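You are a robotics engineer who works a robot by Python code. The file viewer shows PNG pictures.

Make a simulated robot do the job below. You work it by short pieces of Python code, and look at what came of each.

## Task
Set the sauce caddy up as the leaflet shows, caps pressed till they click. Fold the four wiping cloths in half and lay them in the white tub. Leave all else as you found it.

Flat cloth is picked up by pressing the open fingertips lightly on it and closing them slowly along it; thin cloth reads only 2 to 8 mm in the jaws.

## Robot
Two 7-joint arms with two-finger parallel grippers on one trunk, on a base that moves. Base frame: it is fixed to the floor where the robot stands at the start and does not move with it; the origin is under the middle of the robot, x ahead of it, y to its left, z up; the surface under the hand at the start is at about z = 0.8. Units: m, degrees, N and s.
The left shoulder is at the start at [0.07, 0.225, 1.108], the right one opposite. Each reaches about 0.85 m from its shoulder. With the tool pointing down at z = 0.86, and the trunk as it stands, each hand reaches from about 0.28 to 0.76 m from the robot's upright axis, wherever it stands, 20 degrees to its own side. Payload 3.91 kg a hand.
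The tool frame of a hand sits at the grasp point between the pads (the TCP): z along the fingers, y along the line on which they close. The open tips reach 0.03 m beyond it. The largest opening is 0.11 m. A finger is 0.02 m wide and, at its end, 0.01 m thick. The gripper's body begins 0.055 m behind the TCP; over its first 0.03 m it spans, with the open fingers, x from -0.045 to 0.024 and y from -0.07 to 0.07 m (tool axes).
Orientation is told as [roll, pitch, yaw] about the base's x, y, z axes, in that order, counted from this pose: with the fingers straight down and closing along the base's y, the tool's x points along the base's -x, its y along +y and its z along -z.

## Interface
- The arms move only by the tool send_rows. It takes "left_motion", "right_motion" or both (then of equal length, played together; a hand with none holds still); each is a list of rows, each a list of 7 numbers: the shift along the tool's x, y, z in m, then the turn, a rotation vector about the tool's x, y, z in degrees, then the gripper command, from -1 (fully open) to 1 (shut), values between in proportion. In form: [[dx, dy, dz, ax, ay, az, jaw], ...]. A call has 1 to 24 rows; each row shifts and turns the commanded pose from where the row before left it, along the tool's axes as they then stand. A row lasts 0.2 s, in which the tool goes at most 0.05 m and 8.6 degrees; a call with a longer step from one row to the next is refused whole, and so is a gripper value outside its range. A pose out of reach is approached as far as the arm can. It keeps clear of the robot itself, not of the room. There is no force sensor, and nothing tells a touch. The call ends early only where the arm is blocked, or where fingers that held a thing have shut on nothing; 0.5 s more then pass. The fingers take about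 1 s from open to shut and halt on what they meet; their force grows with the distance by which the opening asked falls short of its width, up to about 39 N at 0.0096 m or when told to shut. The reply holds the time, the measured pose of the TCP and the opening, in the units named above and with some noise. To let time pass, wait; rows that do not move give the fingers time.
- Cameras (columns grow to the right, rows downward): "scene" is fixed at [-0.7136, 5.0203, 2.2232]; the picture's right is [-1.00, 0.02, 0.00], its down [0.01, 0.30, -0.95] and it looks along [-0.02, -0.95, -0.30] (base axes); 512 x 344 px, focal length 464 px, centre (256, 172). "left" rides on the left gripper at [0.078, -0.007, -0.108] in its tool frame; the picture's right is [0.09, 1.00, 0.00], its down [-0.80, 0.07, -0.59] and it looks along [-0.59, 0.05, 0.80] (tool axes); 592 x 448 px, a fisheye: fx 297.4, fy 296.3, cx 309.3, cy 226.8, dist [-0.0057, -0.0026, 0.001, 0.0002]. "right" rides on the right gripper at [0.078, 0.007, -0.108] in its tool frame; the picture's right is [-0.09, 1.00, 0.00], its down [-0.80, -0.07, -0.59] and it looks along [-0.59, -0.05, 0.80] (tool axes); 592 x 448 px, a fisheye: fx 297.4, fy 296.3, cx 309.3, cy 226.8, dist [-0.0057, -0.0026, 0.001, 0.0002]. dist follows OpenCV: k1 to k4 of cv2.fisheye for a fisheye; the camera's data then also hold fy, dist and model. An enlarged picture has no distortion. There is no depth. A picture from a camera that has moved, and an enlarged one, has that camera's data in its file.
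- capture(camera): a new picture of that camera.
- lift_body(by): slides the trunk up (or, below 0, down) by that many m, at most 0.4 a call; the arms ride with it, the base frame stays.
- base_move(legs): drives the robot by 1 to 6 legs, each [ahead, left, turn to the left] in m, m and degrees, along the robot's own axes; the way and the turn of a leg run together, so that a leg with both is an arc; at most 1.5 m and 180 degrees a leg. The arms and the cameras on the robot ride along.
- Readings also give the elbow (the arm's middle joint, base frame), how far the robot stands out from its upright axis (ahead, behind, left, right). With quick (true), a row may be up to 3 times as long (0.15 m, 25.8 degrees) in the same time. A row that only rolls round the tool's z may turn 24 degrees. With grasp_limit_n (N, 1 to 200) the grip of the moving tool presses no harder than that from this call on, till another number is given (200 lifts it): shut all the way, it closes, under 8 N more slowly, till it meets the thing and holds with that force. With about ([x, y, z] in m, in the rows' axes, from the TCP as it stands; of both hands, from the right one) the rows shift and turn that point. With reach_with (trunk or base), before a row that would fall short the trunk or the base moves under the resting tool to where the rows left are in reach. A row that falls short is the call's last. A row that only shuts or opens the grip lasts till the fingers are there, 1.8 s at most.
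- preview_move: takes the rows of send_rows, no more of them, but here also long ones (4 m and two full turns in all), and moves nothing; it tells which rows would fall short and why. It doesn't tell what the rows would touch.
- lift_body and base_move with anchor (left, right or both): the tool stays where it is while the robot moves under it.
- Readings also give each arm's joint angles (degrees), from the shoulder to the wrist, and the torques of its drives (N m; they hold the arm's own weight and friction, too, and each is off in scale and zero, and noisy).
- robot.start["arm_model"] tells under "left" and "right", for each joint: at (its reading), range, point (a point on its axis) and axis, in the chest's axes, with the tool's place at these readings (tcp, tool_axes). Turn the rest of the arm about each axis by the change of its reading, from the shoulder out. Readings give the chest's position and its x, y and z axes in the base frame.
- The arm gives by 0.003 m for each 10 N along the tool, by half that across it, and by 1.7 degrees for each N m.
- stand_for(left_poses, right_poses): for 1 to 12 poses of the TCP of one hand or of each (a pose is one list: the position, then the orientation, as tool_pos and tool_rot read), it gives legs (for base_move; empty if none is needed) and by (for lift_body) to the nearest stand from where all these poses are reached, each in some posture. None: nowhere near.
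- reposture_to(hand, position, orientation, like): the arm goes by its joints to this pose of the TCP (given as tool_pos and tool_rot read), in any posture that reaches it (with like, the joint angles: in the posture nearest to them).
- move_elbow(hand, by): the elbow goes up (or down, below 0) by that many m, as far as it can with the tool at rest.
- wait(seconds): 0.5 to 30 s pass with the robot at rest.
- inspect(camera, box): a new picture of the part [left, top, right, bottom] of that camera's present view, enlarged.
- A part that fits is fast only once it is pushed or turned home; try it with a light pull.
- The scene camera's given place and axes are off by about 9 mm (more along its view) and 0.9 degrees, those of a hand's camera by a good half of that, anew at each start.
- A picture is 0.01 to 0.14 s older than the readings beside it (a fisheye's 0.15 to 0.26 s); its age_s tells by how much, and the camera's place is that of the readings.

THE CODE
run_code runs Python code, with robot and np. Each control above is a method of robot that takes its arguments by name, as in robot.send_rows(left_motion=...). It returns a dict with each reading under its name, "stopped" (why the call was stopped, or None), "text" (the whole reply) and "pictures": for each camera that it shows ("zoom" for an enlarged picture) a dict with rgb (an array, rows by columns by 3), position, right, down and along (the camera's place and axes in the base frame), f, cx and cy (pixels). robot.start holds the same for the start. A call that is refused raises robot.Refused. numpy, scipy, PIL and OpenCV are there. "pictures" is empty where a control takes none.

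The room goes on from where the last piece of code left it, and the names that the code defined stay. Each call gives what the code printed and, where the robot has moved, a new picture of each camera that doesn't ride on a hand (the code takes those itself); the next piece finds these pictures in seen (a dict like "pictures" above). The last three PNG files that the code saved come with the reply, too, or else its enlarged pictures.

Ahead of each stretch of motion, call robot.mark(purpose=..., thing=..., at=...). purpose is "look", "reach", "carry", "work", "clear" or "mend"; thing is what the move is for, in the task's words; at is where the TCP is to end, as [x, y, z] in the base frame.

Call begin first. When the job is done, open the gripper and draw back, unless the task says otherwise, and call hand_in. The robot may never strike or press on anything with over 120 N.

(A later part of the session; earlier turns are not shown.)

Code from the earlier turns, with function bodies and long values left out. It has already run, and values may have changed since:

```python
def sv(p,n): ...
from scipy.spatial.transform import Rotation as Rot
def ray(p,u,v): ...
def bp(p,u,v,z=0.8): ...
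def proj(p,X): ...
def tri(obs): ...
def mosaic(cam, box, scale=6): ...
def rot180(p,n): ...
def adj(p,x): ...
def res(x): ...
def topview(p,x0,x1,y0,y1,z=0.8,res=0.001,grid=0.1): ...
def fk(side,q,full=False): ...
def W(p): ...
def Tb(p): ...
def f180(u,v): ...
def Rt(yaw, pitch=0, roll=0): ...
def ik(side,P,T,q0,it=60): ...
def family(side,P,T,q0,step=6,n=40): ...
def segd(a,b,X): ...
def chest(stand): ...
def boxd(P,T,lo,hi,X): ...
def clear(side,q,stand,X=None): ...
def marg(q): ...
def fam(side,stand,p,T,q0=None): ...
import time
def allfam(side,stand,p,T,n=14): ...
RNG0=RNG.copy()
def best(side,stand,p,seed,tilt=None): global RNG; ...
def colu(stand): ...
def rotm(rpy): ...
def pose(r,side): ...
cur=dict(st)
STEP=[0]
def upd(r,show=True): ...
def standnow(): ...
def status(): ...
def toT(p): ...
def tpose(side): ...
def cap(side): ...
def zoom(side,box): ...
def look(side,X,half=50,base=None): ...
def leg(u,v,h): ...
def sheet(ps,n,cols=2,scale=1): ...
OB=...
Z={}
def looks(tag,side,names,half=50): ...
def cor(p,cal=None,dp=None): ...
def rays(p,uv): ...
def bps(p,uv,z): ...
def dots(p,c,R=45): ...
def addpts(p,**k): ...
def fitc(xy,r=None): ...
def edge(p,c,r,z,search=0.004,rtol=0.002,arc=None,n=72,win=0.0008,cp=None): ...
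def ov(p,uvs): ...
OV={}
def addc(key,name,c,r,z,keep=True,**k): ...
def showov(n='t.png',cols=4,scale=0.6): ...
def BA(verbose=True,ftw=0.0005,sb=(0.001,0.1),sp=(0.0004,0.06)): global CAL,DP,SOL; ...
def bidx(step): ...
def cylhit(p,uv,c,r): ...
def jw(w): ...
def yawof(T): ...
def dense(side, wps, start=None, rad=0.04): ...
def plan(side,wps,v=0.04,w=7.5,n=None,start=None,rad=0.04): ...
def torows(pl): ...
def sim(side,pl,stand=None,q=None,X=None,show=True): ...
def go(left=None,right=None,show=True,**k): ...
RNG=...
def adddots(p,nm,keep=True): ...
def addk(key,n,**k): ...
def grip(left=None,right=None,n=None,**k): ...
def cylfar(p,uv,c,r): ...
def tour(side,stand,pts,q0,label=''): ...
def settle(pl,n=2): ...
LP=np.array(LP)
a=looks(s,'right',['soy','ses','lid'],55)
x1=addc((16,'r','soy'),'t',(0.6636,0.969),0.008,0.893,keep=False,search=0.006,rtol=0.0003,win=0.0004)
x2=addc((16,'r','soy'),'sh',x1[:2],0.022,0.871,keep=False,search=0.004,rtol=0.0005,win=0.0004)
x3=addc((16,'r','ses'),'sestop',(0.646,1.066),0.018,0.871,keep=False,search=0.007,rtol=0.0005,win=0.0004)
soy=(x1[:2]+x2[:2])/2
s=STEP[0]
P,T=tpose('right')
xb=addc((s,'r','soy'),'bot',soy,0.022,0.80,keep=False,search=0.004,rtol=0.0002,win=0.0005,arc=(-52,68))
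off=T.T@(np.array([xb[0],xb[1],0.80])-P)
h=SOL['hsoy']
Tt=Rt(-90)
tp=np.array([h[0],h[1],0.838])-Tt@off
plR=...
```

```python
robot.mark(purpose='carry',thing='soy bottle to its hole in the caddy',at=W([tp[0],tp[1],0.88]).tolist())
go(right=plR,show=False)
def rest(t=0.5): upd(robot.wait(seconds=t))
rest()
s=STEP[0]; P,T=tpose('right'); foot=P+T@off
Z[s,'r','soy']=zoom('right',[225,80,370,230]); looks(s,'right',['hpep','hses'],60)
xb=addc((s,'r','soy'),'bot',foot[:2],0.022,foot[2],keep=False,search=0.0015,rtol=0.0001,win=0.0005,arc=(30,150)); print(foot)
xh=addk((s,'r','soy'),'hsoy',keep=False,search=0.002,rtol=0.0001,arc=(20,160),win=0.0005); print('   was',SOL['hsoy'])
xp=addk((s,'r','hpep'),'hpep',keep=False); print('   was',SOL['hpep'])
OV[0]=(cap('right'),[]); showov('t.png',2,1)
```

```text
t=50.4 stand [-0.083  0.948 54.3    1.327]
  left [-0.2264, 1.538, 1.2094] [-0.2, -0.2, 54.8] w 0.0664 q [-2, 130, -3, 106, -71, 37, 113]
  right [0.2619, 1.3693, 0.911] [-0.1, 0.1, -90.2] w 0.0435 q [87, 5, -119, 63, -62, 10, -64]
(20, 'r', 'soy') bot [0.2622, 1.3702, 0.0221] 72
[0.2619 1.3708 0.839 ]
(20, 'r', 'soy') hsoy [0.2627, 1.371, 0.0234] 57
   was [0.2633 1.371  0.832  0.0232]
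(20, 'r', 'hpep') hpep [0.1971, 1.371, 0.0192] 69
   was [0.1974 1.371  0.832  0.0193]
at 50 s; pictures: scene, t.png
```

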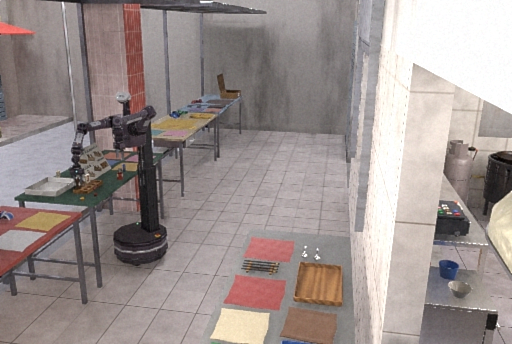

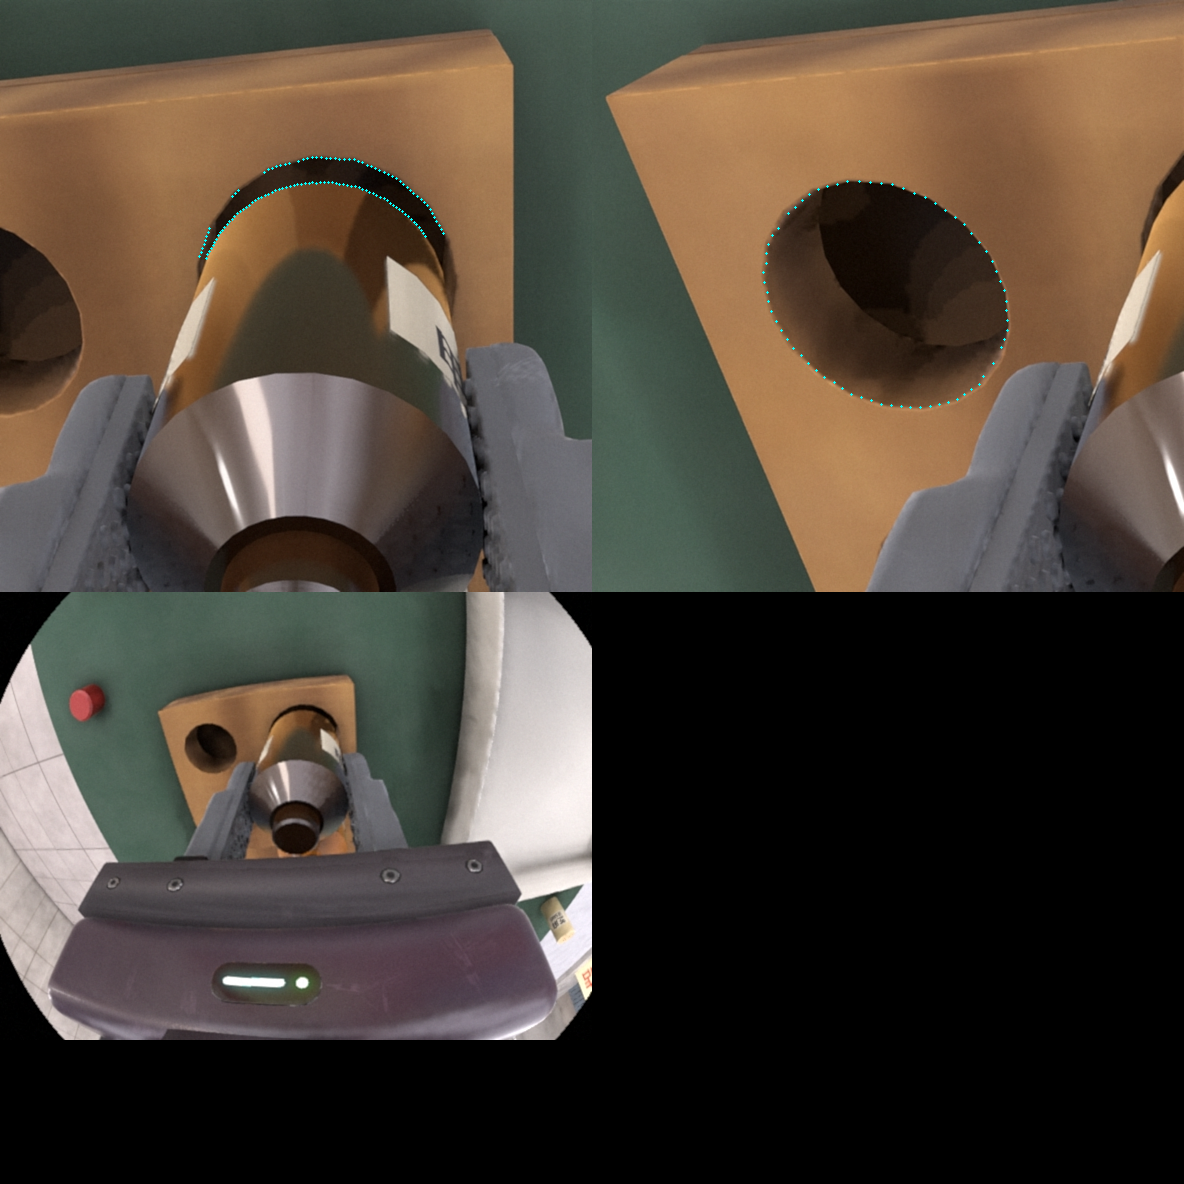

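```python
def insert(side,d,zt):
    P,T=tpose(side); tq0=np.array(cur[side+'_joint torques'])
    go(**{side:plan(side,[((P[0]+d[0],P[1]+d[1],P[2]-0.004),None,None),((P[0]+d[0],P[1]+d[1],zt),None,None)],v=0.009,rad=0.002)})
    print('short of aim by %.4f'%(tpose(side)[0][2]-zt),'dtorque',(np.array(cur[side+'_joint torques'])-tq0).round(1))
    return tpose(side)[0][2]-zt
e=insert('right',(0.0006,0.0007),0.879)
assert e<0.004
z1=zoom('right',[225,80,370,260])
robot.mark(purpose='clear',thing='soy bottle',at=W([0.263,1.37,0.97]).tolist())
grip(right=jw(0.062))
P,T=tpose('right'); ses=np.array([0.6445,1.0673])
plR=plan('right',[((P[0],P[1],0.985),None,None),((0.52,1.27,1.0),Rt(-135),None),((0.6445,1.14,0.985),Rt(-165),None),((*ses,0.945),Rt(-174),jw(0.064))],rad=0.05)
sim('right',plR)
robot.mark(purpose='reach',thing='sesame shaker',at=W([*ses,0.875]).tolist())
go(right=plR,show=False); rest()
s=STEP[0]; a=looks(s,'right',['ses','lid'],55)
x3=addc((s,'r','ses'),'sestop',ses,0.018,0.871,keep=False,search=0.007,rtol=0.0003,win=0.0004); OV.clear()
sheet([cap('right'),z1]+a,'t.png')
```

```text
t=51.9 stand [-0.083  0.948 54.3    1.327]
  left [-0.2265, 1.538, 1.2094] [-0.2, -0.2, 54.8] w 0.0664 q [-2, 130, -3, 106, -71, 37, 113]
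  right [0.2628, 1.3696, 0.8799] [-0.2, 0.1, -90.2] w 0.0435 q [83, 3, -120, 58, -60, 10, -66]
short of aim by 0.0009 dtorque [-0.8 -0.6 -1.  -0.3  0.  -0.1 -0. ]
t=52.7 stand [-0.083  0.948 54.3    1.327]
  left [-0.2262, 1.538, 1.2094] [-0.2, -0.2, 54.8] w 0.0664 q [-2, 130, -3, 106, -71, 37, 113]
  right [0.2628, 1.3693, 0.8788] [0.3, 0.0, -89.7] w 0.0615 q [83, 3, -121, 58, -60, 9, -66]
right rows 18 err 0.0000 clear 0.114@12 margins [ 75.  23.  26.  40.  12.  95. 105.] end [  87.   54. -115.   51.  -67.   15.  -40.]
t=58.0 stand [-0.083  0.948 54.3    1.327]
  left [-0.2252, 1.5369, 1.2099] [-0.1, -0.2, 54.8] w 0.0664 q [-2, 130, -3, 106, -71, 37, 113]
  right [0.6435, 1.066, 0.9425] [-0.2, -0.5, 185.9] w 0.0647 q [87, 56, -114, 53, -67, 14, -41]
(24, 'r', 'ses') sestop [0.6448, 1.0662, 0.018] 71
at 58 s; pictures: scene, t.png
```

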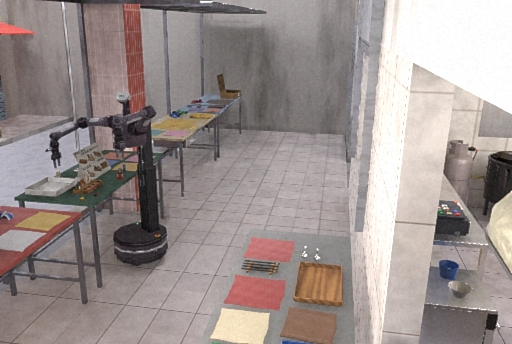

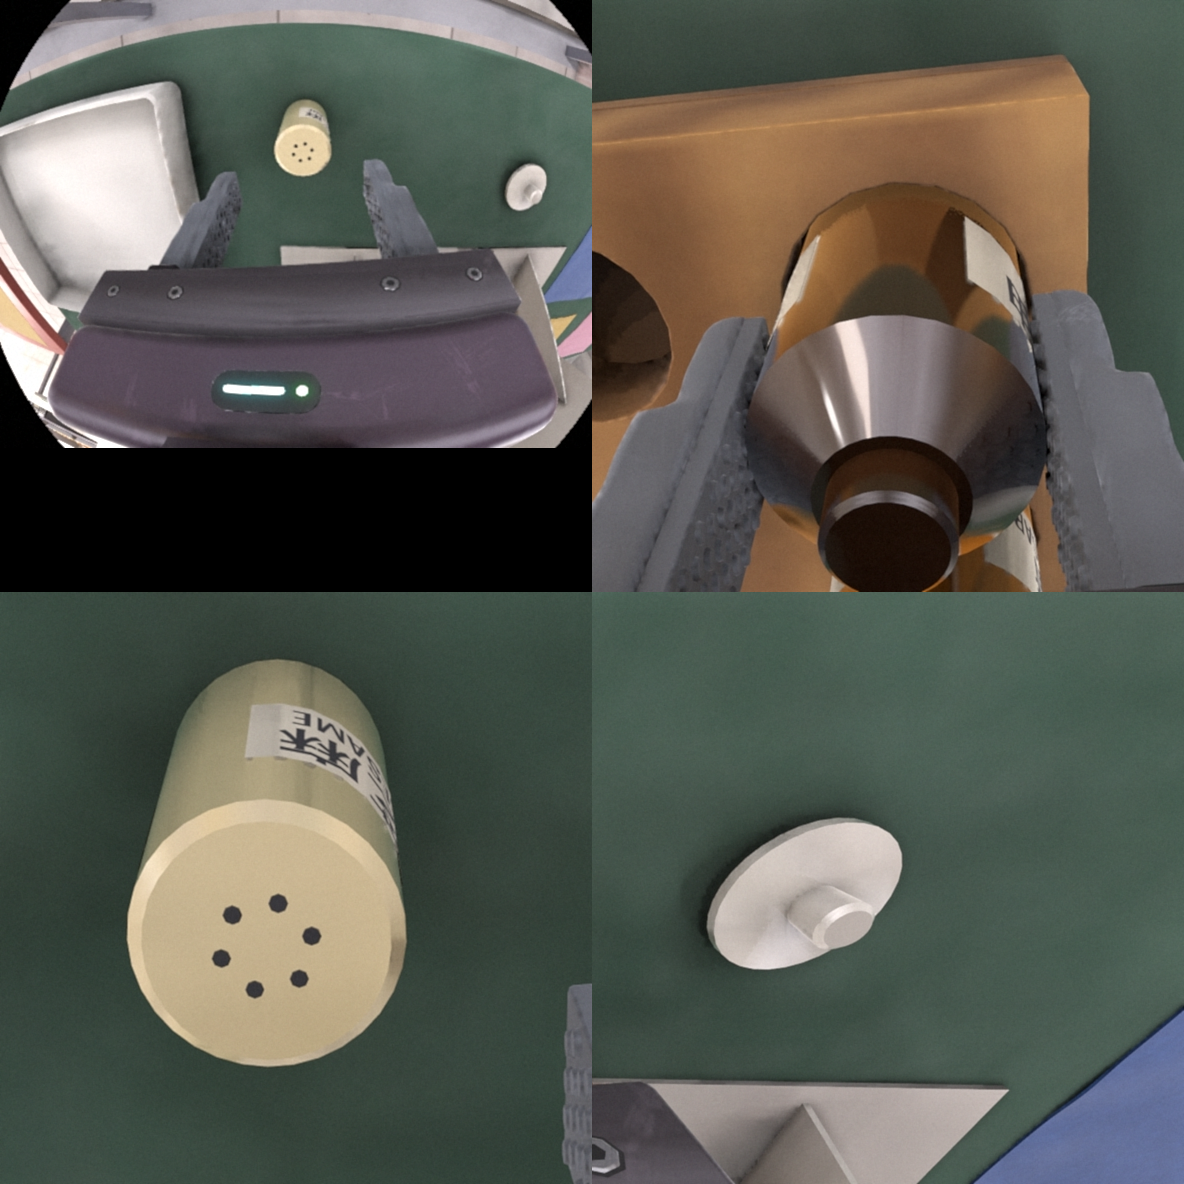

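```python
def descend_check(side,name,c,zg,r,ztop,yaw,box,zh=None):
    P,T=tpose(side); zh=zh or min(P[2]-0.005,ztop+0.04)
    pl=plan(side,[((c[0],c[1],zh),Rt(yaw),None),((c[0],c[1],zg),None,None)],v=0.025,rad=0.01); sim(side,pl)
    go(**{side:settle(pl,1)},show=False)
    s=STEP[0]; Z[s,side[0],name]=zoom(side,box)
    x=addc((s,side[0],name),'top',c,r,ztop,keep=False,search=0.005,rtol=0.0003,win=0.0004); P,T=tpose(side)
    print('TCP',P,'off',x[:2]-P[:2]); return np.linalg.norm(x[:2]-P[:2])
def inhand(side,name,r,ztop,box):
    s=STEP[0]; Z[s,side[0],name]=zoom(side,box); P,T=tpose(side); a=yawof(T)+180
    xt=addc((s,side[0],name),'top',P[:2],r,ztop,keep=False,search=0.004,rtol=0.0002,win=0.0004)
    xb=addc((s,side[0],name),'bot',xt[:2],r,0.80,keep=False,search=0.002,rtol=0.0001,win=0.0005,arc=(a-60,a+60))
    off=T.T@(np.array([xb[0],xb[1],0.80])-P); print('in hand',off,'top',T.T@(np.array([xt[0],xt[1],ztop])-P)); return off
BR=[225,105,370,285]; BL=[235,110,380,290]
e=descend_check('right','ses',x3[:2],0.875,0.018,0.871,-174,BR)
assert e<0.003
grip(right=1,n=22); off=inhand('right','ses',0.018,0.871,BR)
showov('t.png',2,1)
P,T=tpose('right'); h=SOL['hses']; Tt=Rt(-135); tp=np.array([h[0],h[1],0.838])-Tt@off; print(tp)
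plR=plan('right',[((P[0],P[1],0.985),None,None),((0.56,1.23,1.02),Rt(-160),None),((0.42,1.275,1.025),Rt(-148),None),((tp[0],tp[1],1.02),Tt,None),(tp,None,None)],rad=0.04)
qs=sim('right',plR); print(robot.preview_move(right_motion=torows(plR))['text'])
for p in plR: print(p[0],round(yawof(p[1])),end=';')
```

```text
right rows 5 err 0.0000 clear 0.104@5 margins [ 84.  70.  32.  39.  17.  96. 131.] end [  77.   47. -115.   41.  -59.   19.  -41.]
(25, 'r', 'ses') top [0.645, 1.0661, 0.0178] 68
TCP [0.6445 1.0655 0.8745] off [0.0005 0.0006]
t=61.6 stand [-0.083  0.948 54.3    1.327]
  left [-0.2251, 1.5372, 1.2098] [-0.1, -0.2, 54.8] w 0.0664 q [-2, 130, -3, 106, -71, 37, 113]
  right [0.6453, 1.066, 0.8757] [0.1, 0.2, 185.9] w 0.0348 q [77, 50, -114, 44, -59, 17, -40]
(26, 'r', 'ses') top [0.6444, 1.0664, 0.0179] 67
(26, 'r', 'ses') bot [0.6448, 1.0664, 0.018] 72
in hand [-0.0007 -0.0006  0.0757] top [-0.0008 -0.0004  0.0047]
[0.1986 1.3132 0.9137]
right rows 21 err 0.0000 clear 0.075@10 margins [ 75.  33.  32.  39.   5.  97. 131.] end [  82.   10. -108.   80.  -69.   -4.  -11.]
every row is in reach
[0.6453 1.066  0.8757] -174;[0.6453 1.066  0.8967] -174;[0.6453 1.066  0.9346] -174;[0.6428 1.0709 0.9716] -174;[0.6287 1.098  0.9918] -171;[0.6115 1.131  0.9989] -169;[0.5943 1.164  1.0059] -166;[0.5772 1.197  1.013 ] -163;[0.5537 1.2258 1.0188] -160;[0.5203 1.2428 1.0214] -157;[0.4843 1.2543 1.0227] -154;[0.4482 1.2658 1.024 ] -150;[0.4116 1.2756 1.0245] -148;[0.3745 1.2828 1.024 ] -145;[0.3372 1.2893 1.0231] -143;[0.2999 1.2957 1.0223] -141;[0.2626 1.3021 1.0214] -139;[0.2254 1.3085 1.0197] -137;[0.2    1.3129 0.9951] -135;[0.1986 1.3132 0.9574] -135;[0.1986 1.3132 0.9283] -135;[0.1986 1.3132 0.9137] -135;
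at 62 s; pictures: scene, t.png
```

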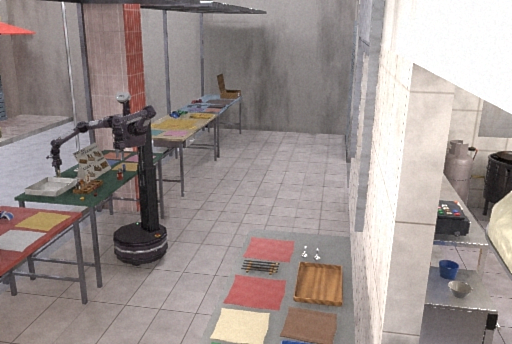

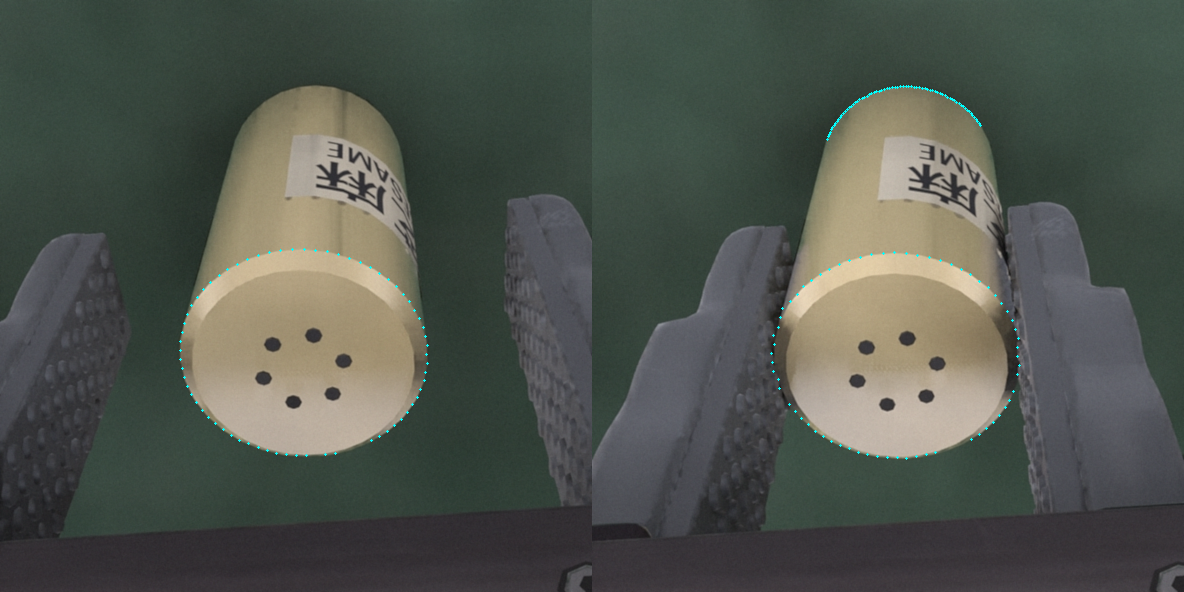

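```python
def hovercheck(side,hole,off,r,others,box):
    s=STEP[0]; P,T=tpose(side); foot=P+T@off; a=yawof(T)+180
    Z[s,side[0],'held']=zoom(side,box); looks(s,side,others,60)
    xb=addc((s,side[0],'held'),'bot',foot[:2],r,foot[2],keep=False,search=0.0012,rtol=0.0001,win=0.0004,arc=(a-60,a+60)); print('   foot by hand',foot)
    xh=addk((s,side[0],'held'),hole,keep=False,search=0.0015,rtol=0.0001,arc=(a-70,a+70),win=0.0004); print('   was',SOL[hole])
    for n in others:
        if (s,side[0],n) in Z: x=addk((s,side[0],n),n,keep=False); print('   shift',x[:2]-SOL[n][:2])
    OV[0]=(cap(side),[]); showov('t.png',2,1)
    print('corr',xh[:2]-xb[:2]); return xh[:2]-xb[:2]
robot.mark(purpose='carry',thing='sesame shaker to its hole in the caddy',at=W([tp[0],tp[1],0.883]).tolist())
go(right=plR,show=False); rest()
d=hovercheck('right','hses',off,0.018,['hpep','hblue'],[225,80,370,230])
```

```text
t=66.7 stand [-0.083  0.948 54.3    1.331]
  left [-0.2266, 1.538, 1.2093] [-0.2, -0.2, 54.8] w 0.0664 q [-2, 130, -3, 107, -71, 36, 113]
  right [0.1965, 1.3137, 0.9137] [-0.1, 0.1, -134.9] w 0.0348 q [89, 9, -118, 84, -61, 2, -5]
(28, 'r', 'held') bot [0.1957, 1.3135, 0.0181] 32
   foot by hand [0.1956 1.3138 0.838 ]
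(28, 'r', 'held') hses [0.1967, 1.3132, 0.0194] 70
   was [0.1977 1.3131 0.8319 0.0192]
(28, 'r', 'hpep') hpep [0.1967, 1.3712, 0.0193] 69
   shift [-0.0008  0.0002]
(28, 'r', 'hblue') hblue [0.197, 1.2463, 0.0153] 48
   shift [-0.0007  0.0003]
corr [ 0.0011 -0.0003]
at 67 s; pictures: scene, t.png
```

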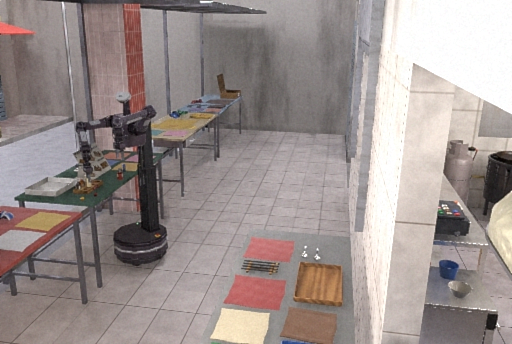

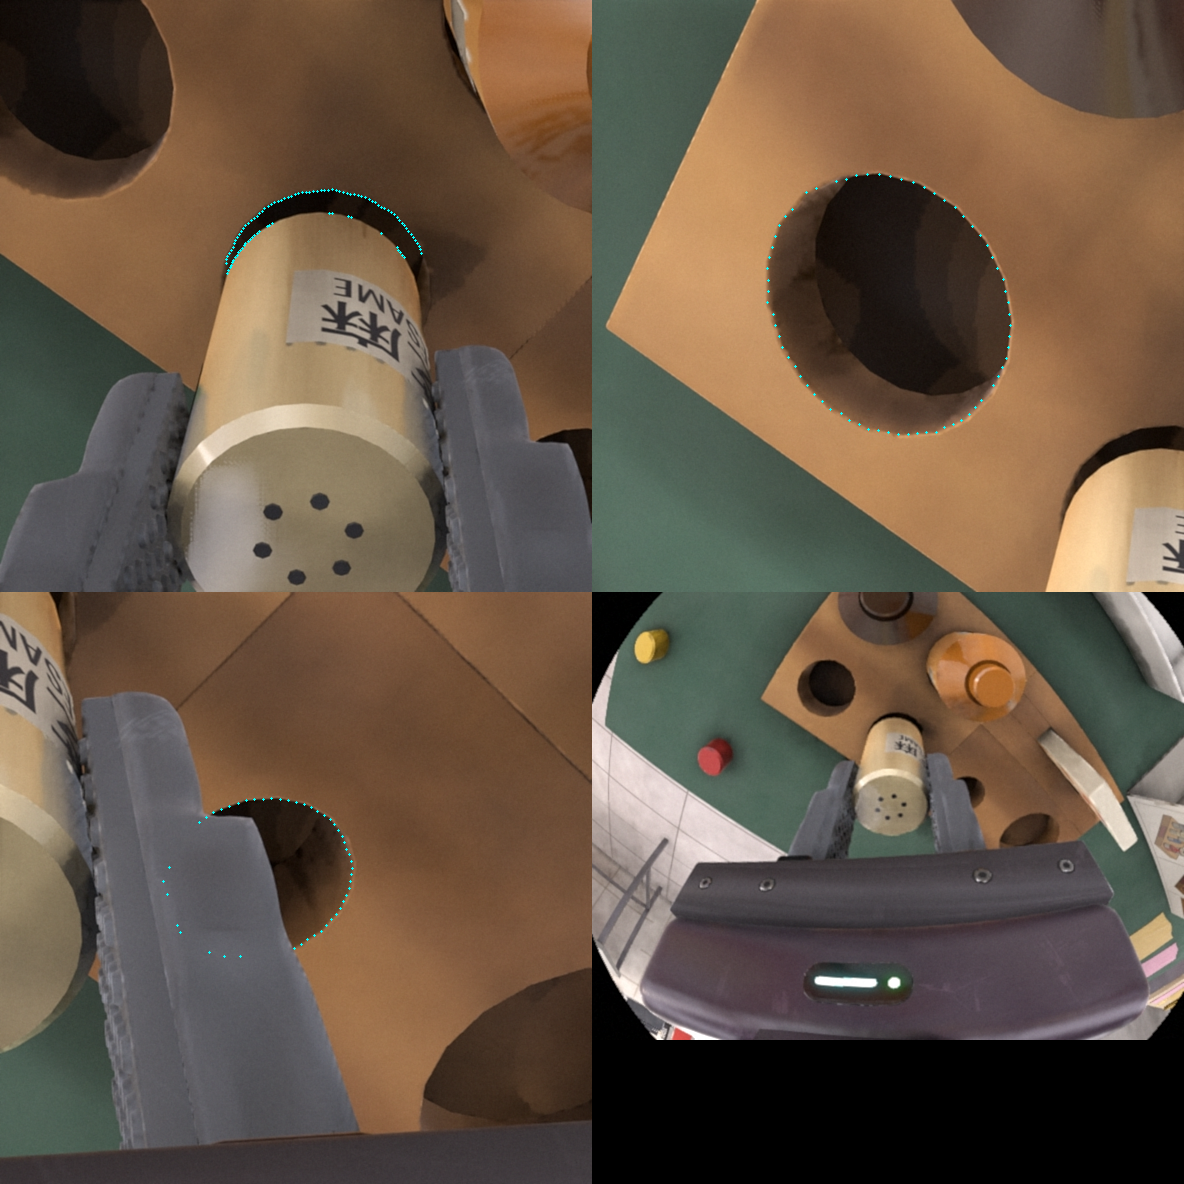

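```python
e=insert('right',(0.0012,-0.0004),0.8827)
assert e<0.004
z1=zoom('right',[225,80,370,260])
robot.mark(purpose='clear',thing='sesame shaker',at=W([0.198,1.313,0.98]).tolist())
grip(right=jw(0.05))
OB['lid']=(0.595,0.824,0.82)
q=cor(Z[24,'r','lid']); print('knob',tri([(cor(Z[16,'r','lid']),858-592,933-592),(q,850-592,928-592),(cor(Z[12,'r','lid']),(1125-888)/.75,217/.75)]))
for z in(0.808,0.811,0.814): addc((24,'r','lid'),'lid',(0.595,0.824),0.028,z,keep=False,search=0.008,rtol=0.002,win=0.0004)
OV.clear()
P,T=tpose('right')
plR=plan('right',[((P[0],P[1],1.0),None,None),((0.45,1.27,1.02),Rt(-150),None),((0.63,1.16,1.01),Rt(-165),None),((0.63,0.95,0.98),Rt(-180),None),((0.595,0.824,0.93),None,jw(0.04))],rad=0.07,v=0.046)
qs=sim('right',plR); print(qs[::3].round(0)); print(robot.preview_move(right_motion=torows(plR))['text'])
pl2=plan('right',[((0.595,0.824,0.845),None,None)],start=plR[-1][:2]); sim('right',pl2,q=qs[-1])
sheet([cap('right'),z1],'t.png')
```

```text
t=67.9 stand [-0.083  0.948 54.3    1.331]
  left [-0.2264, 1.5378, 1.2095] [-0.1, -0.2, 54.8] w 0.0664 q [-2, 130, -3, 107, -71, 36, 113]
  right [0.1985, 1.3131, 0.8835] [0.0, 0.1, -134.9] w 0.0348 q [85, 8, -120, 80, -59, 0, -7]
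short of aim by 0.0008 dtorque [-1.3 -1.1 -0.9 -0.3  0.1 -0.   0. ]
t=69.7 stand [-0.083  0.948 54.3    1.331]
  left [-0.2264, 1.5379, 1.2094] [-0.1, -0.2, 54.8] w 0.0664 q [-2, 130, -3, 107, -71, 36, 113]
  right [0.1997, 1.3125, 0.8826] [0.1, 0.1, -134.9] w 0.0499 q [85, 8, -120, 80, -59, 0, -7]
knob (array([0.5956, 0.8235, 0.8308]), [0.0009428390730825716, 0.0010252602857553732, 0.0005892954807719861])
(24, 'r', 'lid') lid [0.5945, 0.8203, 0.0292] 55
(24, 'r', 'lid') lid [0.596, 0.8233, 0.0289] 37
(24, 'r', 'lid') lid [0.5975, 0.8263, 0.0285] 36
right rows 22 err 0.0000 clear 0.066@10 margins [ 60.  29.  13.  52.  15.  91. 121.] end [ 110.   97. -134.   80.  -66.    2.  -51.]
[[  85.    6. -120.   77.  -59.    1.   -8.]
 [  97.   13. -114.   89.  -68.    7.   -5.]
 [ 100.   26. -117.   85.  -69.   11.  -13.]
 [ 102.   34. -122.   73.  -69.   17.  -25.]
 [ 101.   40. -127.   58.  -68.   22.  -34.]
 [ 102.   55. -129.   62.  -67.   20.  -36.]
 [ 108.   76. -132.   74.  -67.   11.  -37.]
 [ 110.   94. -134.   79.  -66.    3.  -49.]]
every row is in reach
right rows 4 err 0.0000 clear 0.074@4 margins [ 60.  50.   2.  64.  18. 101. 121.] end [  93.   82. -145.   73.  -39.   14.  -39.]
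at 70 s; pictures: scene, t.png
```

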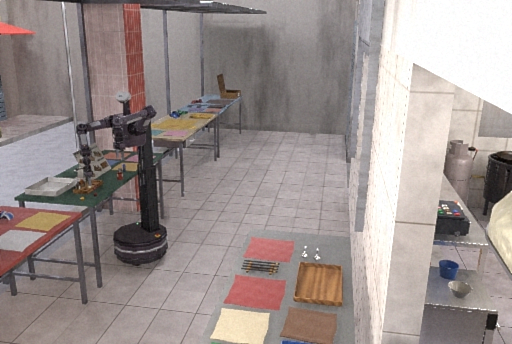

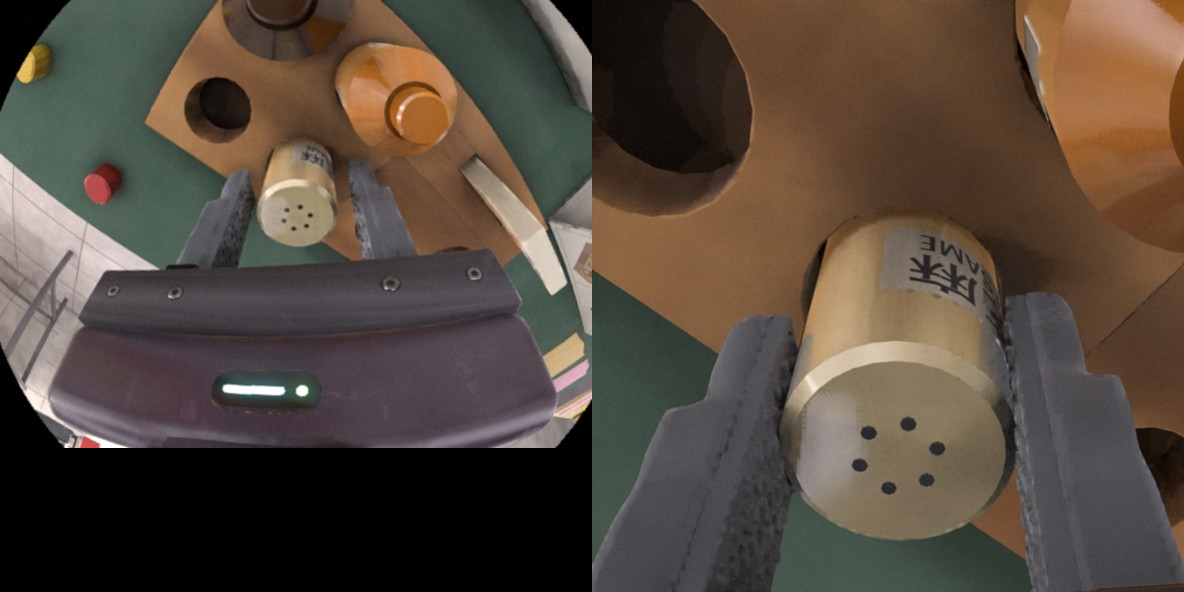

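```python
robot.mark(purpose='reach',thing='lid of the chilli jar',at=W([0.595,0.824,0.845]).tolist())
go(right=plR,show=False); rest()
print('clear',clear('right',cur['right_joint angles'],standnow()),Tb(cur['right_elbow']))
s=STEP[0]; a=looks(s,'right',['lid'],55)
x1=addc((s,'r','lid'),'lid',(0.596,0.8235),0.029,0.811,keep=False,search=0.005,rtol=0.001,win=0.0004)
x2=addc((s,'r','lid'),'knob',(0.596,0.8235),0.0065,0.831,keep=False,search=0.003,rtol=0.001,win=0.0003)
OV[0]=(cap('right'),[]); showov('t.png',2,1)
VB=cap('right'); Z[s,'r','blue']=zoom('right',[430,120,592,330])
pl2=plan('right',[((0.595,0.824,0.845),None,None)]); sim('right',pl2)
```

```text
t=75.5 stand [-0.083  0.948 54.3    1.328]
  left [-0.2248, 1.5364, 1.2102] [-0.1, -0.2, 54.8] w 0.0664 q [-2, 130, -3, 106, -71, 37, 113]
  right [0.5943, 0.8232, 0.928] [-0.2, -0.1, 180.1] w 0.0409 q [98, 97, -123, 81, -65, 3, -51]
clear 0.08307170272648458 [0.3721 0.683  1.314 ]
(32, 'r', 'lid') lid [0.5954, 0.8216, 0.0287] 41
(32, 'r', 'lid') knob [0.5955, 0.8216, 0.0069] 70
right rows 4 err 0.0000 clear 0.074@4 margins [ 72.  51.  11.  64.  19. 102. 121.] end [  87.   84. -136.   73.  -42.   13.  -41.]
at 76 s; pictures: scene, t.png
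```

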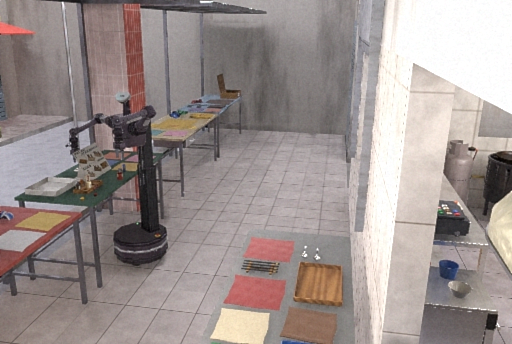

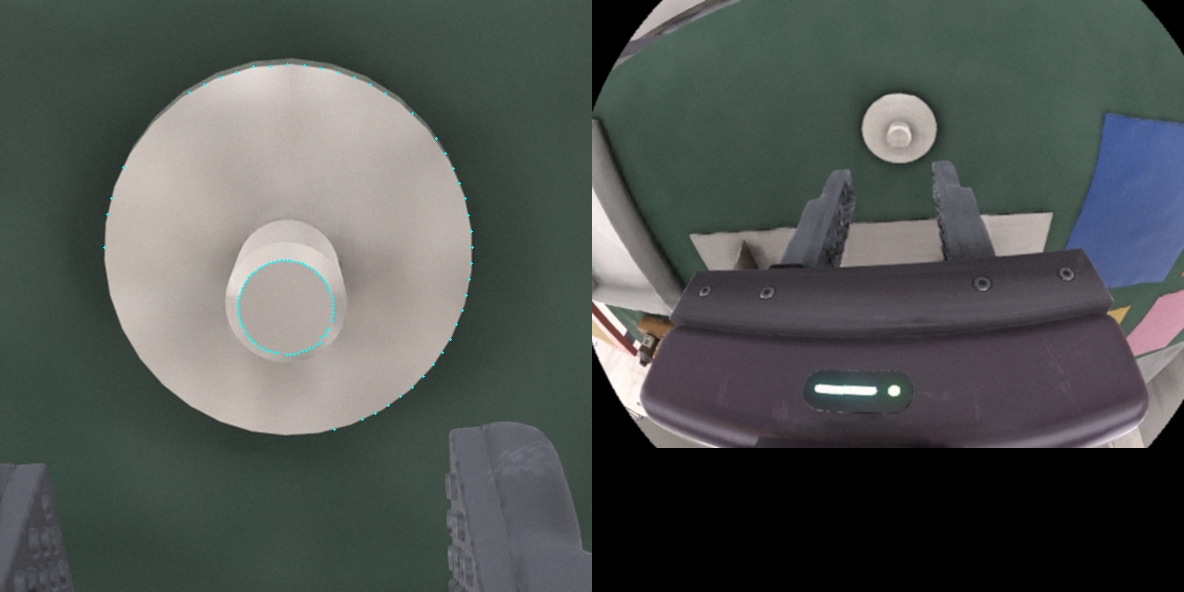

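```python
c=x2[:2]; kb_=cylhit(Z[32,'r','lid'],(288,220),c,0.009); print(kb_, cylhit(Z[24,'r','lid'],(787-592,917-592),(0.5956,0.8232),0.009))
zg=max(kb_[1],0.813)+0.0025+0.03; print(zg)
e=descend_check('right','lid',c,zg,0.0069,0.831,-180,[225,115,375,265],zh=0.89)
print('clear',clear('right',cur['right_joint angles'],standnow()))
assert e<0.003
grip(right=1,n=22)
s=STEP[0]; Z[s,'r','lid']=zoom('right',[225,105,375,255]); P,T=tpose('right')
xk=addc((s,'r','lid'),'knob',P[:2],0.0069,0.831,keep=False,search=0.003,rtol=0.0002,win=0.0003)
xl=addc((s,'r','lid'),'lid',P[:2],0.0287,0.811,keep=False,search=0.003,rtol=0.0004,win=0.0003)
offlid=T.T@(np.array([xk[0],xk[1],0.80])-P); print(offlid)
showov('t.png',2,1)
```

```text
(354, np.float64(0.819)) (110, np.float64(0.8167))
0.8514999999999999
right rows 5 err 0.0000 clear 0.078@5 margins [ 72.  51.  12.  64.  19. 103. 121.] end [  88.   85. -135.   73.  -44.   12.  -42.]
(33, 'r', 'lid') top [0.5955, 0.8215, 0.0069] 69
TCP [0.5954 0.8216 0.8522] off [ 0.0001 -0.    ]
clear 0.07825021822748278
t=78.8 stand [-0.083  0.948 54.3    1.325]
  left [-0.2248, 1.5366, 1.2101] [-0.1, -0.2, 54.8] w 0.0664 q [-2, 131, -3, 106, -71, 37, 112]
  right [0.5951, 0.8219, 0.8521] [0.2, -0.1, 179.6] w 0.0165 q [88, 87, -133, 74, -45, 11, -43]
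(34, 'r', 'lid') knob [0.5953, 0.822, 0.0069] 61
(34, 'r', 'lid') lid [0.5954, 0.8216, 0.0285] 38
[ 0.0003 -0.0002  0.0521]
at 79 s; pictures: scene, t.png
```

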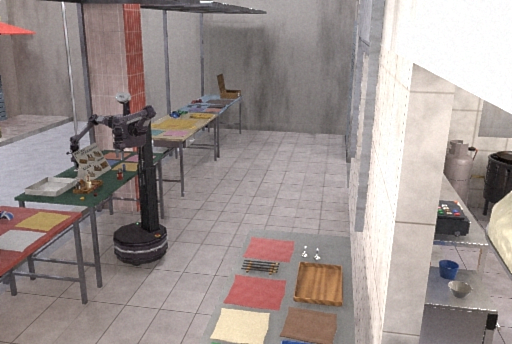

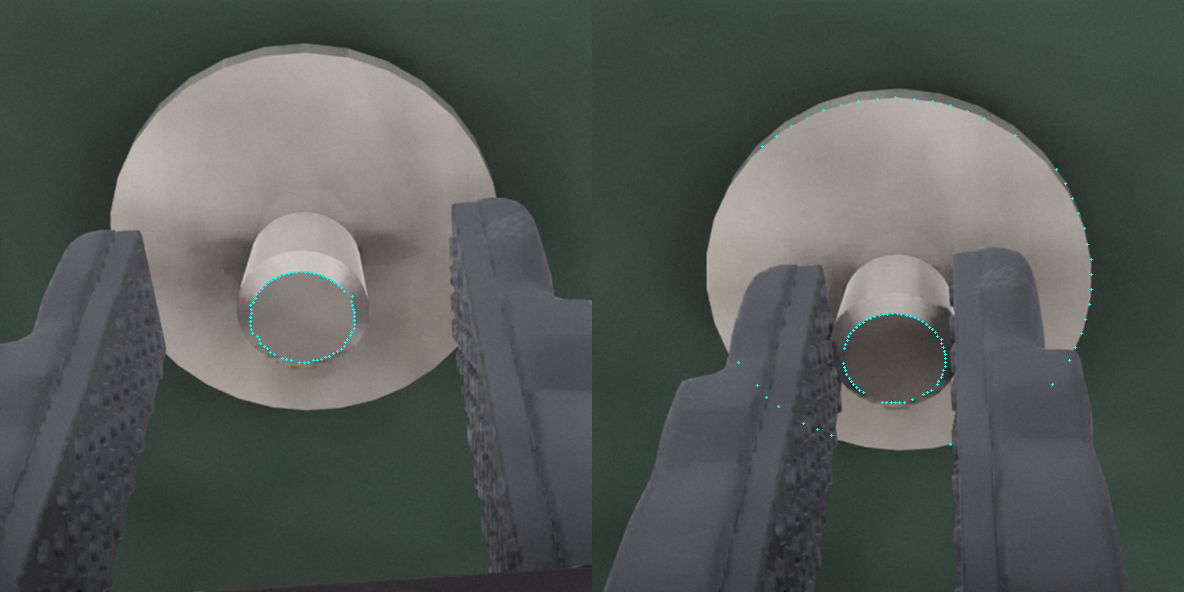

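```python
P,T=tpose('right')
plR=plan('right',[((P[0],P[1],1.10),None,None),((0.57,0.86,1.17),None,None)],v=0.045)
qs=sim('right',plR); print(robot.preview_move(right_motion=torows(plR))['text'])
def arc(l,s0=None,n=8):
    s0=s0 or standnow(); out=[]
    for f in np.linspace(0,1,n):
        a=np.radians(l[2]*f)
        d=(np.array([[np.sin(a),np.cos(a)-1],[1-np.cos(a),np.sin(a)]])/np.radians(l[2]))@np.array(l[:2]) if abs(l[2])>1e-3 else f*np.array(l[:2])
        d=Rot.from_euler('z',s0[2],degrees=True).apply([*d,0]); out.append((s0[0]+d[0],s0[1]+d[1],s0[2]+l[2]*f,s0[3]))
    return out
B1=(-0.29,0.78,0,1.327)
for s in arc(leg(*B1[:3])):
    c,R=chest(s); print(np.round(s,3),round(colu(s),3),round(clear('right',qs[-1],s),3),round(clear('left',cur['left_joint angles'],s),3),c+R@fk('right',qs[-1])[0])
# left arm from B1, poses given as if the robot stood there
c,R=chest(B1); q=np.array(cur['left_joint angles']); p0,T0=fk('left',q); stt=(c+R@p0,R@T0)
for nm,p,y in[('pep',(0.119,0.866,0.875),49),('pep',(0.119,0.866,0.875),-41),('blue',(0.14,0.7325,0.875),9),('jar',(0.0755,0.964,0.865),28)]:
    print(nm); sim('left',plan('left',[(p,Rt(y),None)],start=stt),stand=B1)
```

```text
right rows 9 err 0.0000 clear 0.079@0 margins [ 68.  28.  13.  47.   2.  90. 120.] end [ 21. 119. -29.  97. -82.  25. -39.]
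every row is in reach
[-0.083  0.948 54.3    1.325] -0.054 0.123 0.67 [0.57   0.8601 1.1701]
[-0.102  0.913 46.543  1.325] -0.085 0.091 0.662 [0.5338 0.7378 1.1701]
[-0.124  0.881 38.786  1.325] -0.12 0.075 0.611 [0.4815 0.6215 1.1701]
[-0.151  0.852 31.029  1.325] -0.16 0.115 0.553 [0.414  0.5132 1.1701]
[-0.182  0.827 23.271  1.325] -0.203 0.224 0.497 [0.3324 0.4151 1.1701]
[-0.216  0.807 15.514  1.325] -0.249 0.341 0.445 [0.2384 0.329  1.1701]
[-0.252  0.791  7.757  1.325] -0.296 0.454 0.401 [0.1336 0.2562 1.1701]
[-0.29   0.78   0.     1.325] -0.345 0.563 0.369 [0.02   0.1983 1.1701]
pep
left rows 15 err 0.1742 clear 0.207@13 margins [ 2. 11. 96. 18. 13. 78.  2.] end [-64. 136.  14. 122.  -5. -11. 170.]
pep
left rows 15 err 0.1129 clear 0.194@15 margins [  2.   2. 111.  22.  13.  78.  36.] end [-64. 145.  28. 121. -24.  -2. 121.]
blue
left rows 17 err 0.1987 clear 0.231@17 margins [  2.   2. 100.  17.  13.  78.   2.] end [-64. 145.  36. 118. -20.   9. 170.]
jar
left rows 13 err 0.0815 clear 0.220@12 margins [  2.   2. 113.  21.  13.  78.   2.] end [-64. 145.  12. 120. -14.  -5. 170.]
at 79 s; pictures: scene
```

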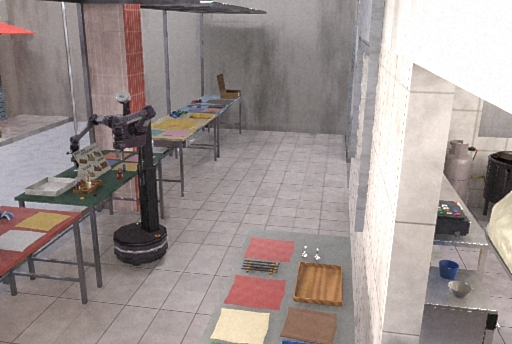

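```python
status()
P,T=tpose('right')
plR=plan('right',[((0.605,P[1]+0.01,0.93),None,None),((0.61,1.0,1.13),None,None),((0.53,1.06,1.19),None,None)],v=0.045,rad=0.06)
qs=sim('right',plR); print(qs[::2].round(0)); print(robot.preview_move(right_motion=torows(plR))['text'])
for s in arc(leg(*B1[:3])):
    c,R=chest(s); print(np.round(s,3),round(clear('right',qs[-1],s),3),c+R@fk('right',qs[-1])[0])
def simtour(side,stand,pts,seed,X=None):
    c,R=chest(stand); F=family(side,R.T@(np.array(pts[0][0])-c),R.T@Rt(pts[0][1]),seed)
    if not F: print('no start'); return
    q=max(F,key=lambda q:marg(q)[:6].min()-0.3*abs(q[4])); print('start',q.round(0)); q0=q
    for a,b in zip(pts[:-1],pts[1:]):
        q=sim(side,plan(side,[(b[0],Rt(b[1]),None)],start=(np.array(a[0]),Rt(a[1]))),stand=stand,q=q,X=X)[-1]
    return q0
ptsL=[((0.14,0.7325,0.95),9),((0.14,0.7325,0.875),9),((0.198,1.246,0.97),0),((0.198,1.246,0.883),0),((0.119,0.866,0.875),-41),((0.197,1.371,0.98),45),((0.197,1.371,0.883),45),((0.0755,0.964,0.865),28),((0.205,1.166,0.873),0)]
for stand in[(-0.29,0.78,0,1.327),(-0.27,0.74,-8,1.327)]:
    print(stand,'down'); simtour('left',stand,ptsL,[15,-11,-39,77,11,-96,29])
```

```text
t=78.8 stand [-0.083  0.948 54.3    1.325]
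  left [-0.2248, 1.5366, 1.2101] [-0.1, -0.2, 54.8] w 0.0664 q [-2, 131, -3, 106, -71, 37, 112]
  right [0.5951, 0.8219, 0.8521] [0.2, -0.1, 179.6] w 0.0165 q [88, 87, -133, 74, -45, 11, -43]
right rows 12 err 0.0280 clear 0.079@0 margins [ 24.  54.   2.  49.   2.  92. 123.] end [ 146.   61. -145.   95.  -82.   23.  -12.]
[[  87.   86. -134.   74.  -45.   11.  -43.]
 [  98.   92. -126.   77.  -62.    5.  -49.]
 [ 104.   91. -118.   81.  -76.    2.  -45.]
 [ 136.   82. -145.   82.  -82.    7.  -38.]
 [ 137.   71. -145.   80.  -82.   15.  -31.]
 [ 143.   65. -145.   89.  -82.   20.  -19.]
 [ 146.   61. -145.   95.  -82.   23.  -12.]]
every row is in reach
[-0.083  0.948 54.3    1.325] 0.098 [0.5327 1.0798 1.1771]
[-0.102  0.913 46.543  1.325] 0.089 [0.5266 0.9605 1.1771]
[-0.124  0.881 38.786  1.325] 0.077 [0.5044 0.8431 1.1771]
[-0.151  0.852 31.029  1.325] 0.076 [0.4666 0.7298 1.1771]
[-0.182  0.827 23.271  1.325] 0.083 [0.4138 0.6226 1.1771]
[-0.216  0.807 15.514  1.325] 0.139 [0.347  0.5236 1.1771]
[-0.252  0.791  7.757  1.325] 0.245 [0.2675 0.4344 1.1771]
[-0.29   0.78   0.     1.325] 0.356 [0.1767 0.3568 1.1771]
(-0.29, 0.78, 0, 1.327) down
start [  13.  -10.  -36.   92.    2. -108.   45.]
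left rows 4 err 0.0000 clear 0.157@4 margins [ 77.  13. 111.  52.  82.   7. 127.] end [ 11.  -8. -36.  83.   2. -97.  44.]
left rows 15 err 0.0000 clear 0.154@4 margins [ 69.  15. 111.  42.  69.   5. 128.] end [  23.    9.   33.   85.  -15. -109.  -19.]
left rows 4 err 0.0000 clear 0.143@4 margins [ 85.  32. 114.  59.  68.   6. 153.] end [ 19.  10.  32.  74. -15. -96. -18.]
left rows 12 err 0.0000 clear 0.130@6 margins [ 63.  19. 115.  42.  61.  15. 154.] end [  -2.   -3.  -15.  100.  -23. -100.   -4.]
left rows 15 err 0.0000 clear 0.147@0 margins [ 63.  18. 112.  39.  61.   7. 164.] end [  31.   24.   34.   64.   -0. -103.    4.]
left rows 4 err 0.0000 clear 0.240@4 margins [ 96.  47. 112.  48.  84.  12. 168.] end [ 30.  24.  35.  50.   0. -88.   4.]
left rows 13 err 0.0000 clear 0.136@6 margins [ 51.  22. 112.  32.  78.  16. 140.] end [-15.   3.  -9. 112.   6. -97.  32.]
left rows 8 err 0.0000 clear 0.104@8 margins [ 51.  22. 124.  32.  72.  17. 140.] end [ 15.   5.  23.  80. -12. -96. -11.]
(-0.27, 0.74, -8, 1.327) down
start [   3.   -2.  -26.  107.   -1. -111.   45.]
left rows 4 err 0.0000 clear 0.157@4 margins [ 66.  21. 121.  37.  83.   4. 127.] end [  0.  -1. -26.  98.  -1. -99.  45.]
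left rows 15 err 0.0000 clear 0.154@4 margins [ 59.  19.  98.  32.  69.   4. 127.] end [  18.   13.   49.   88.  -15. -110.  -29.]
left rows 4 err 0.0000 clear 0.143@4 margins [ 80.  36.  98.  56.  69.   5. 143.] end [ 14.  13.  48.  78. -14. -97. -27.]
left rows 12 err 0.0000 clear 0.130@6 margins [ 52.  15.  99.  32.  60.  15. 144.] end [-14.  -4.  -0. 112. -24. -99. -10.]
left rows 15 err 0.0000 clear 0.147@0 margins [ 52.  14.  97.  30.  60.   6. 154.] end [  24.   32.   49.   64.    1. -103.   -4.]
left rows 4 err 0.0000 clear 0.240@4 margins [ 89.  54.  97.  48.  83.  12. 168.] end [ 23.  31.  50.  50.   1. -88.  -4.]
left rows 13 err 0.0000 clear 0.136@6 margins [ 41.  16.  96.  24.  80.  16. 149.] end [-25.  -4.   9. 120.   4. -94.  23.]
left rows 8 err 0.0000 clear 0.104@8 margins [ 41.  17. 107.  24.  72.  17. 149.] end [  9.   6.  40.  86. -12. -97. -21.]
at 79 s; pictures: scene
```

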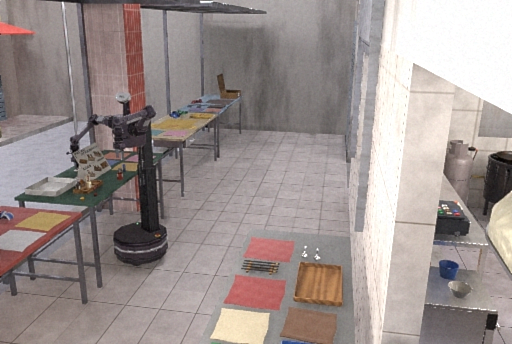

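```python
tgL=dict(blue=(0.14,0.7325,0.875),pep=(0.119,0.866,0.875),jar=(0.0755,0.964,0.865),hblue=(0.198,1.246,0.883),hpep=(0.197,1.371,0.883),hjar=(0.205,1.166,0.873))
def bestup(side,stand,p):
    global RNG
    RNG=RNG0.copy(); RNG[6]=[-720,720]; RNG[5]=[-45,115]; RNG[2]=[-147,-60]
    c,R=chest(stand); F=family(side,R.T@(np.array(p)-c),R.T@Rt(stand[2]),[95,20,-120,85,-60,5,150],step=10,n=12); RNG=RNG0
    b=(-99,None)
    for q in F:
        m=marg(q)[:6].copy(); m[3]-=12
        if m.min()>b[0]: b=(m.min(),q)
    return b
out=[];t0=time.time()
for z in(1.327,1.26):
  for h in(-30,-20,-10,0):
    for u in(-0.34,-0.29,-0.24):
      for v in(0.7,0.76,0.82,0.88,0.94):
        stand=(u,v,h,z); sc=[bestup('left',stand,p)[0] for p in tgL.values()]; out.append((min(sc),stand,np.round(sc)))
out.sort(key=lambda a:-a[0])
for o in out[:8]: print(o[1],o[2])
print([ (o[1],o[2]) for o in out if o[1][3]==1.327][:5],time.time()-t0)
plR=plan('right',[((0.60,P[1],0.93),None,None),((0.63,0.86,1.05),None,None)],v=0.045,rad=0.06)
qs=sim('right',plR)
for s in arc(leg(-0.29,0.8,-12),n=12):
    c,R=chest(s); print(np.round(s,3),round(clear('right',qs[-1],s),3),c+R@fk('right',qs[-1])[0])
```

```text
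(-0.34, 0.82, -10, 1.327) [24. 25. 26. 28. 24. 27.]
(-0.34, 0.88, -20, 1.327) [26. 25. 24. 28. 30. 29.]
(-0.34, 0.94, -30, 1.327) [25. 26. 21. 30. 40. 30.]
(-0.34, 0.82, -20, 1.327) [25. 26. 21. 29. 32. 29.]
(-0.29, 0.82, -10, 1.327) [24. 24. 20. 28. 29. 28.]
(-0.29, 0.94, -20, 1.327) [19. 26. 21. 28. 31. 28.]
(-0.29, 0.76, -10, 1.327) [26. 26. 19. 28. 23. 29.]
(-0.34, 0.82, -10, 1.26) [24. 22. 18. 20. 19. 21.]
[((-0.34, 0.82, -10, 1.327), array([24., 25., 26., 28., 24., 27.])), ((-0.34, 0.88, -20, 1.327), array([26., 25., 24., 28., 30., 29.])), ((-0.34, 0.94, -30, 1.327), array([25., 26., 21., 30., 40., 30.])), ((-0.34, 0.82, -20, 1.327), array([25., 26., 21., 29., 32., 29.])), ((-0.29, 0.82, -10, 1.327), array([24., 24., 20., 28., 29., 28.]))] 6.70826530456543
right rows 7 err 0.0000 clear 0.079@0 margins [ 67.  51.  13.  65.   2. 104. 120.] end [  9.  96. -19.  77. -82.   8. -50.]
[-0.083  0.948 54.3    1.325] 0.13 [0.6299 0.86   1.05  ]
[-0.093  0.926 48.273  1.325] 0.101 [0.6067 0.7633 1.05  ]
[-0.106  0.904 42.245  1.325] 0.074 [0.5735 0.6696 1.05  ]
[-0.12   0.885 36.218  1.325] 0.061 [0.5306 0.5799 1.05  ]
[-0.137  0.867 30.191  1.325] 0.089 [0.4785 0.4952 1.05  ]
[-0.155  0.851 24.164  1.325] 0.169 [0.4178 0.4165 1.05  ]
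[-0.175  0.836 18.136  1.325] 0.255 [0.3492 0.3445 1.05  ]
[-0.196  0.824 12.109  1.325] 0.34 [0.2734 0.2802 1.05  ]
[-0.218  0.815  6.082  1.325] 0.423 [0.1913 0.2241 1.05  ]
[-0.242  0.807  0.055  1.325] 0.504 [0.1037 0.177  1.05  ]
[-0.266  0.802 -5.973  1.325] 0.58 [0.0117 0.1394 1.05  ]
[ -0.29    0.8   -12.      1.325] 0.654 [-0.0838  0.1116  1.05  ]
at 79 s; pictures: none, as the robot has not moved
```

```python
P,T=tpose('right')
plR=plan('right',[((0.60,P[1],0.92),None,None),((0.645,0.87,1.04),None,None)],v=0.04,rad=0.06)
sim('right',plR)
robot.mark(purpose='carry',thing='lid of the chilli jar',at=W([0.645,0.87,1.04]).tolist())
go(right=plR)
B1=(-0.32,0.84,-12,1.327)
for s in arc(leg(*B1[:3]),n=14):
    c,R=chest(s); print(np.round(s,3),round(colu(s),3),round(clear('right',cur['right_joint angles'],s),3),round(clear('left',cur['left_joint angles'],s),3),c+R@fk('right',cur['right_joint angles'])[0],c+R@fk('left',cur['left_joint angles'])[0])
sheet([cap('right'),zoom('right',[225,105,375,255])],'t.png')
```

```text
right rows 7 err 0.0044 clear 0.079@0 margins [ 35.  53.   2.  66.   2. 104. 120.] end [ 135.   85. -145.   69.  -82.    7.  -52.]
t=81.6 stand [-0.083  0.948 54.3    1.326]
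  left [-0.2249, 1.5363, 1.2102] [-0.1, -0.2, 54.8] w 0.0664 q [-2, 131, -3, 106, -71, 37, 113]
  right [0.6462, 0.8697, 1.0392] [0.3, -0.1, 179.6] w 0.0165 q [134, 88, -141, 70, -84, 4, -53]
[-0.083  0.948 54.3    1.326] -0.054 0.142 0.67 [0.6446 0.8645 1.0406] [-0.2269  1.5303  1.2136]
[-0.095  0.93  49.2    1.326] -0.075 0.114 0.666 [0.6222 0.7828 1.0406] [-0.1866  1.5234  1.2136]
[-0.109  0.914 44.1    1.326] -0.096 0.083 0.659 [0.5926 0.7034 1.0406] [-0.1472  1.5129  1.2136]
[-0.124  0.899 39.     1.326] -0.12 0.064 0.624 [0.5561 0.6269 1.0406] [-0.1088  1.499   1.2136]
[-0.14   0.886 33.9    1.326] -0.144 0.052 0.588 [0.5129 0.554  1.0406] [-0.0718  1.4818  1.2136]
[-0.158  0.874 28.8    1.326] -0.17 0.095 0.552 [0.4635 0.4852 1.0406] [-0.0365  1.4613  1.2136]
[-0.176  0.863 23.7    1.326] -0.196 0.165 0.516 [0.408  0.4211 1.0406] [-0.0032  1.4377  1.2136]
[-0.195  0.855 18.6    1.326] -0.224 0.238 0.481 [0.3472 0.3621 1.0406] [0.028  1.4113 1.2136]
[-0.215  0.847 13.5    1.326] -0.251 0.31 0.447 [0.2813 0.3088 1.0406] [0.0566 1.3822 1.2136]
[-0.236  0.842  8.4    1.326] -0.279 0.381 0.415 [0.2109 0.2616 1.0406] [0.0826 1.3507 1.2136]
[-0.257  0.839  3.3    1.326] -0.307 0.448 0.386 [0.1366 0.2208 1.0406] [0.1056 1.317  1.2136]
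[-0.278  0.837 -1.8    1.326] -0.33 0.514 0.361 [0.059  0.1868 1.0406] [0.1256 1.2814 1.2136]
[-0.299  0.838 -6.9    1.326] -0.345 0.578 0.342 [-0.0213  0.1598  1.0406] [0.1423 1.2442 1.2136]
[ -0.32    0.84  -12.      1.326] -0.358 0.64 0.328 [-0.1037  0.14    1.0406] [0.1556 1.2056 1.2136]
at 82 s; pictures: scene, t.png
```

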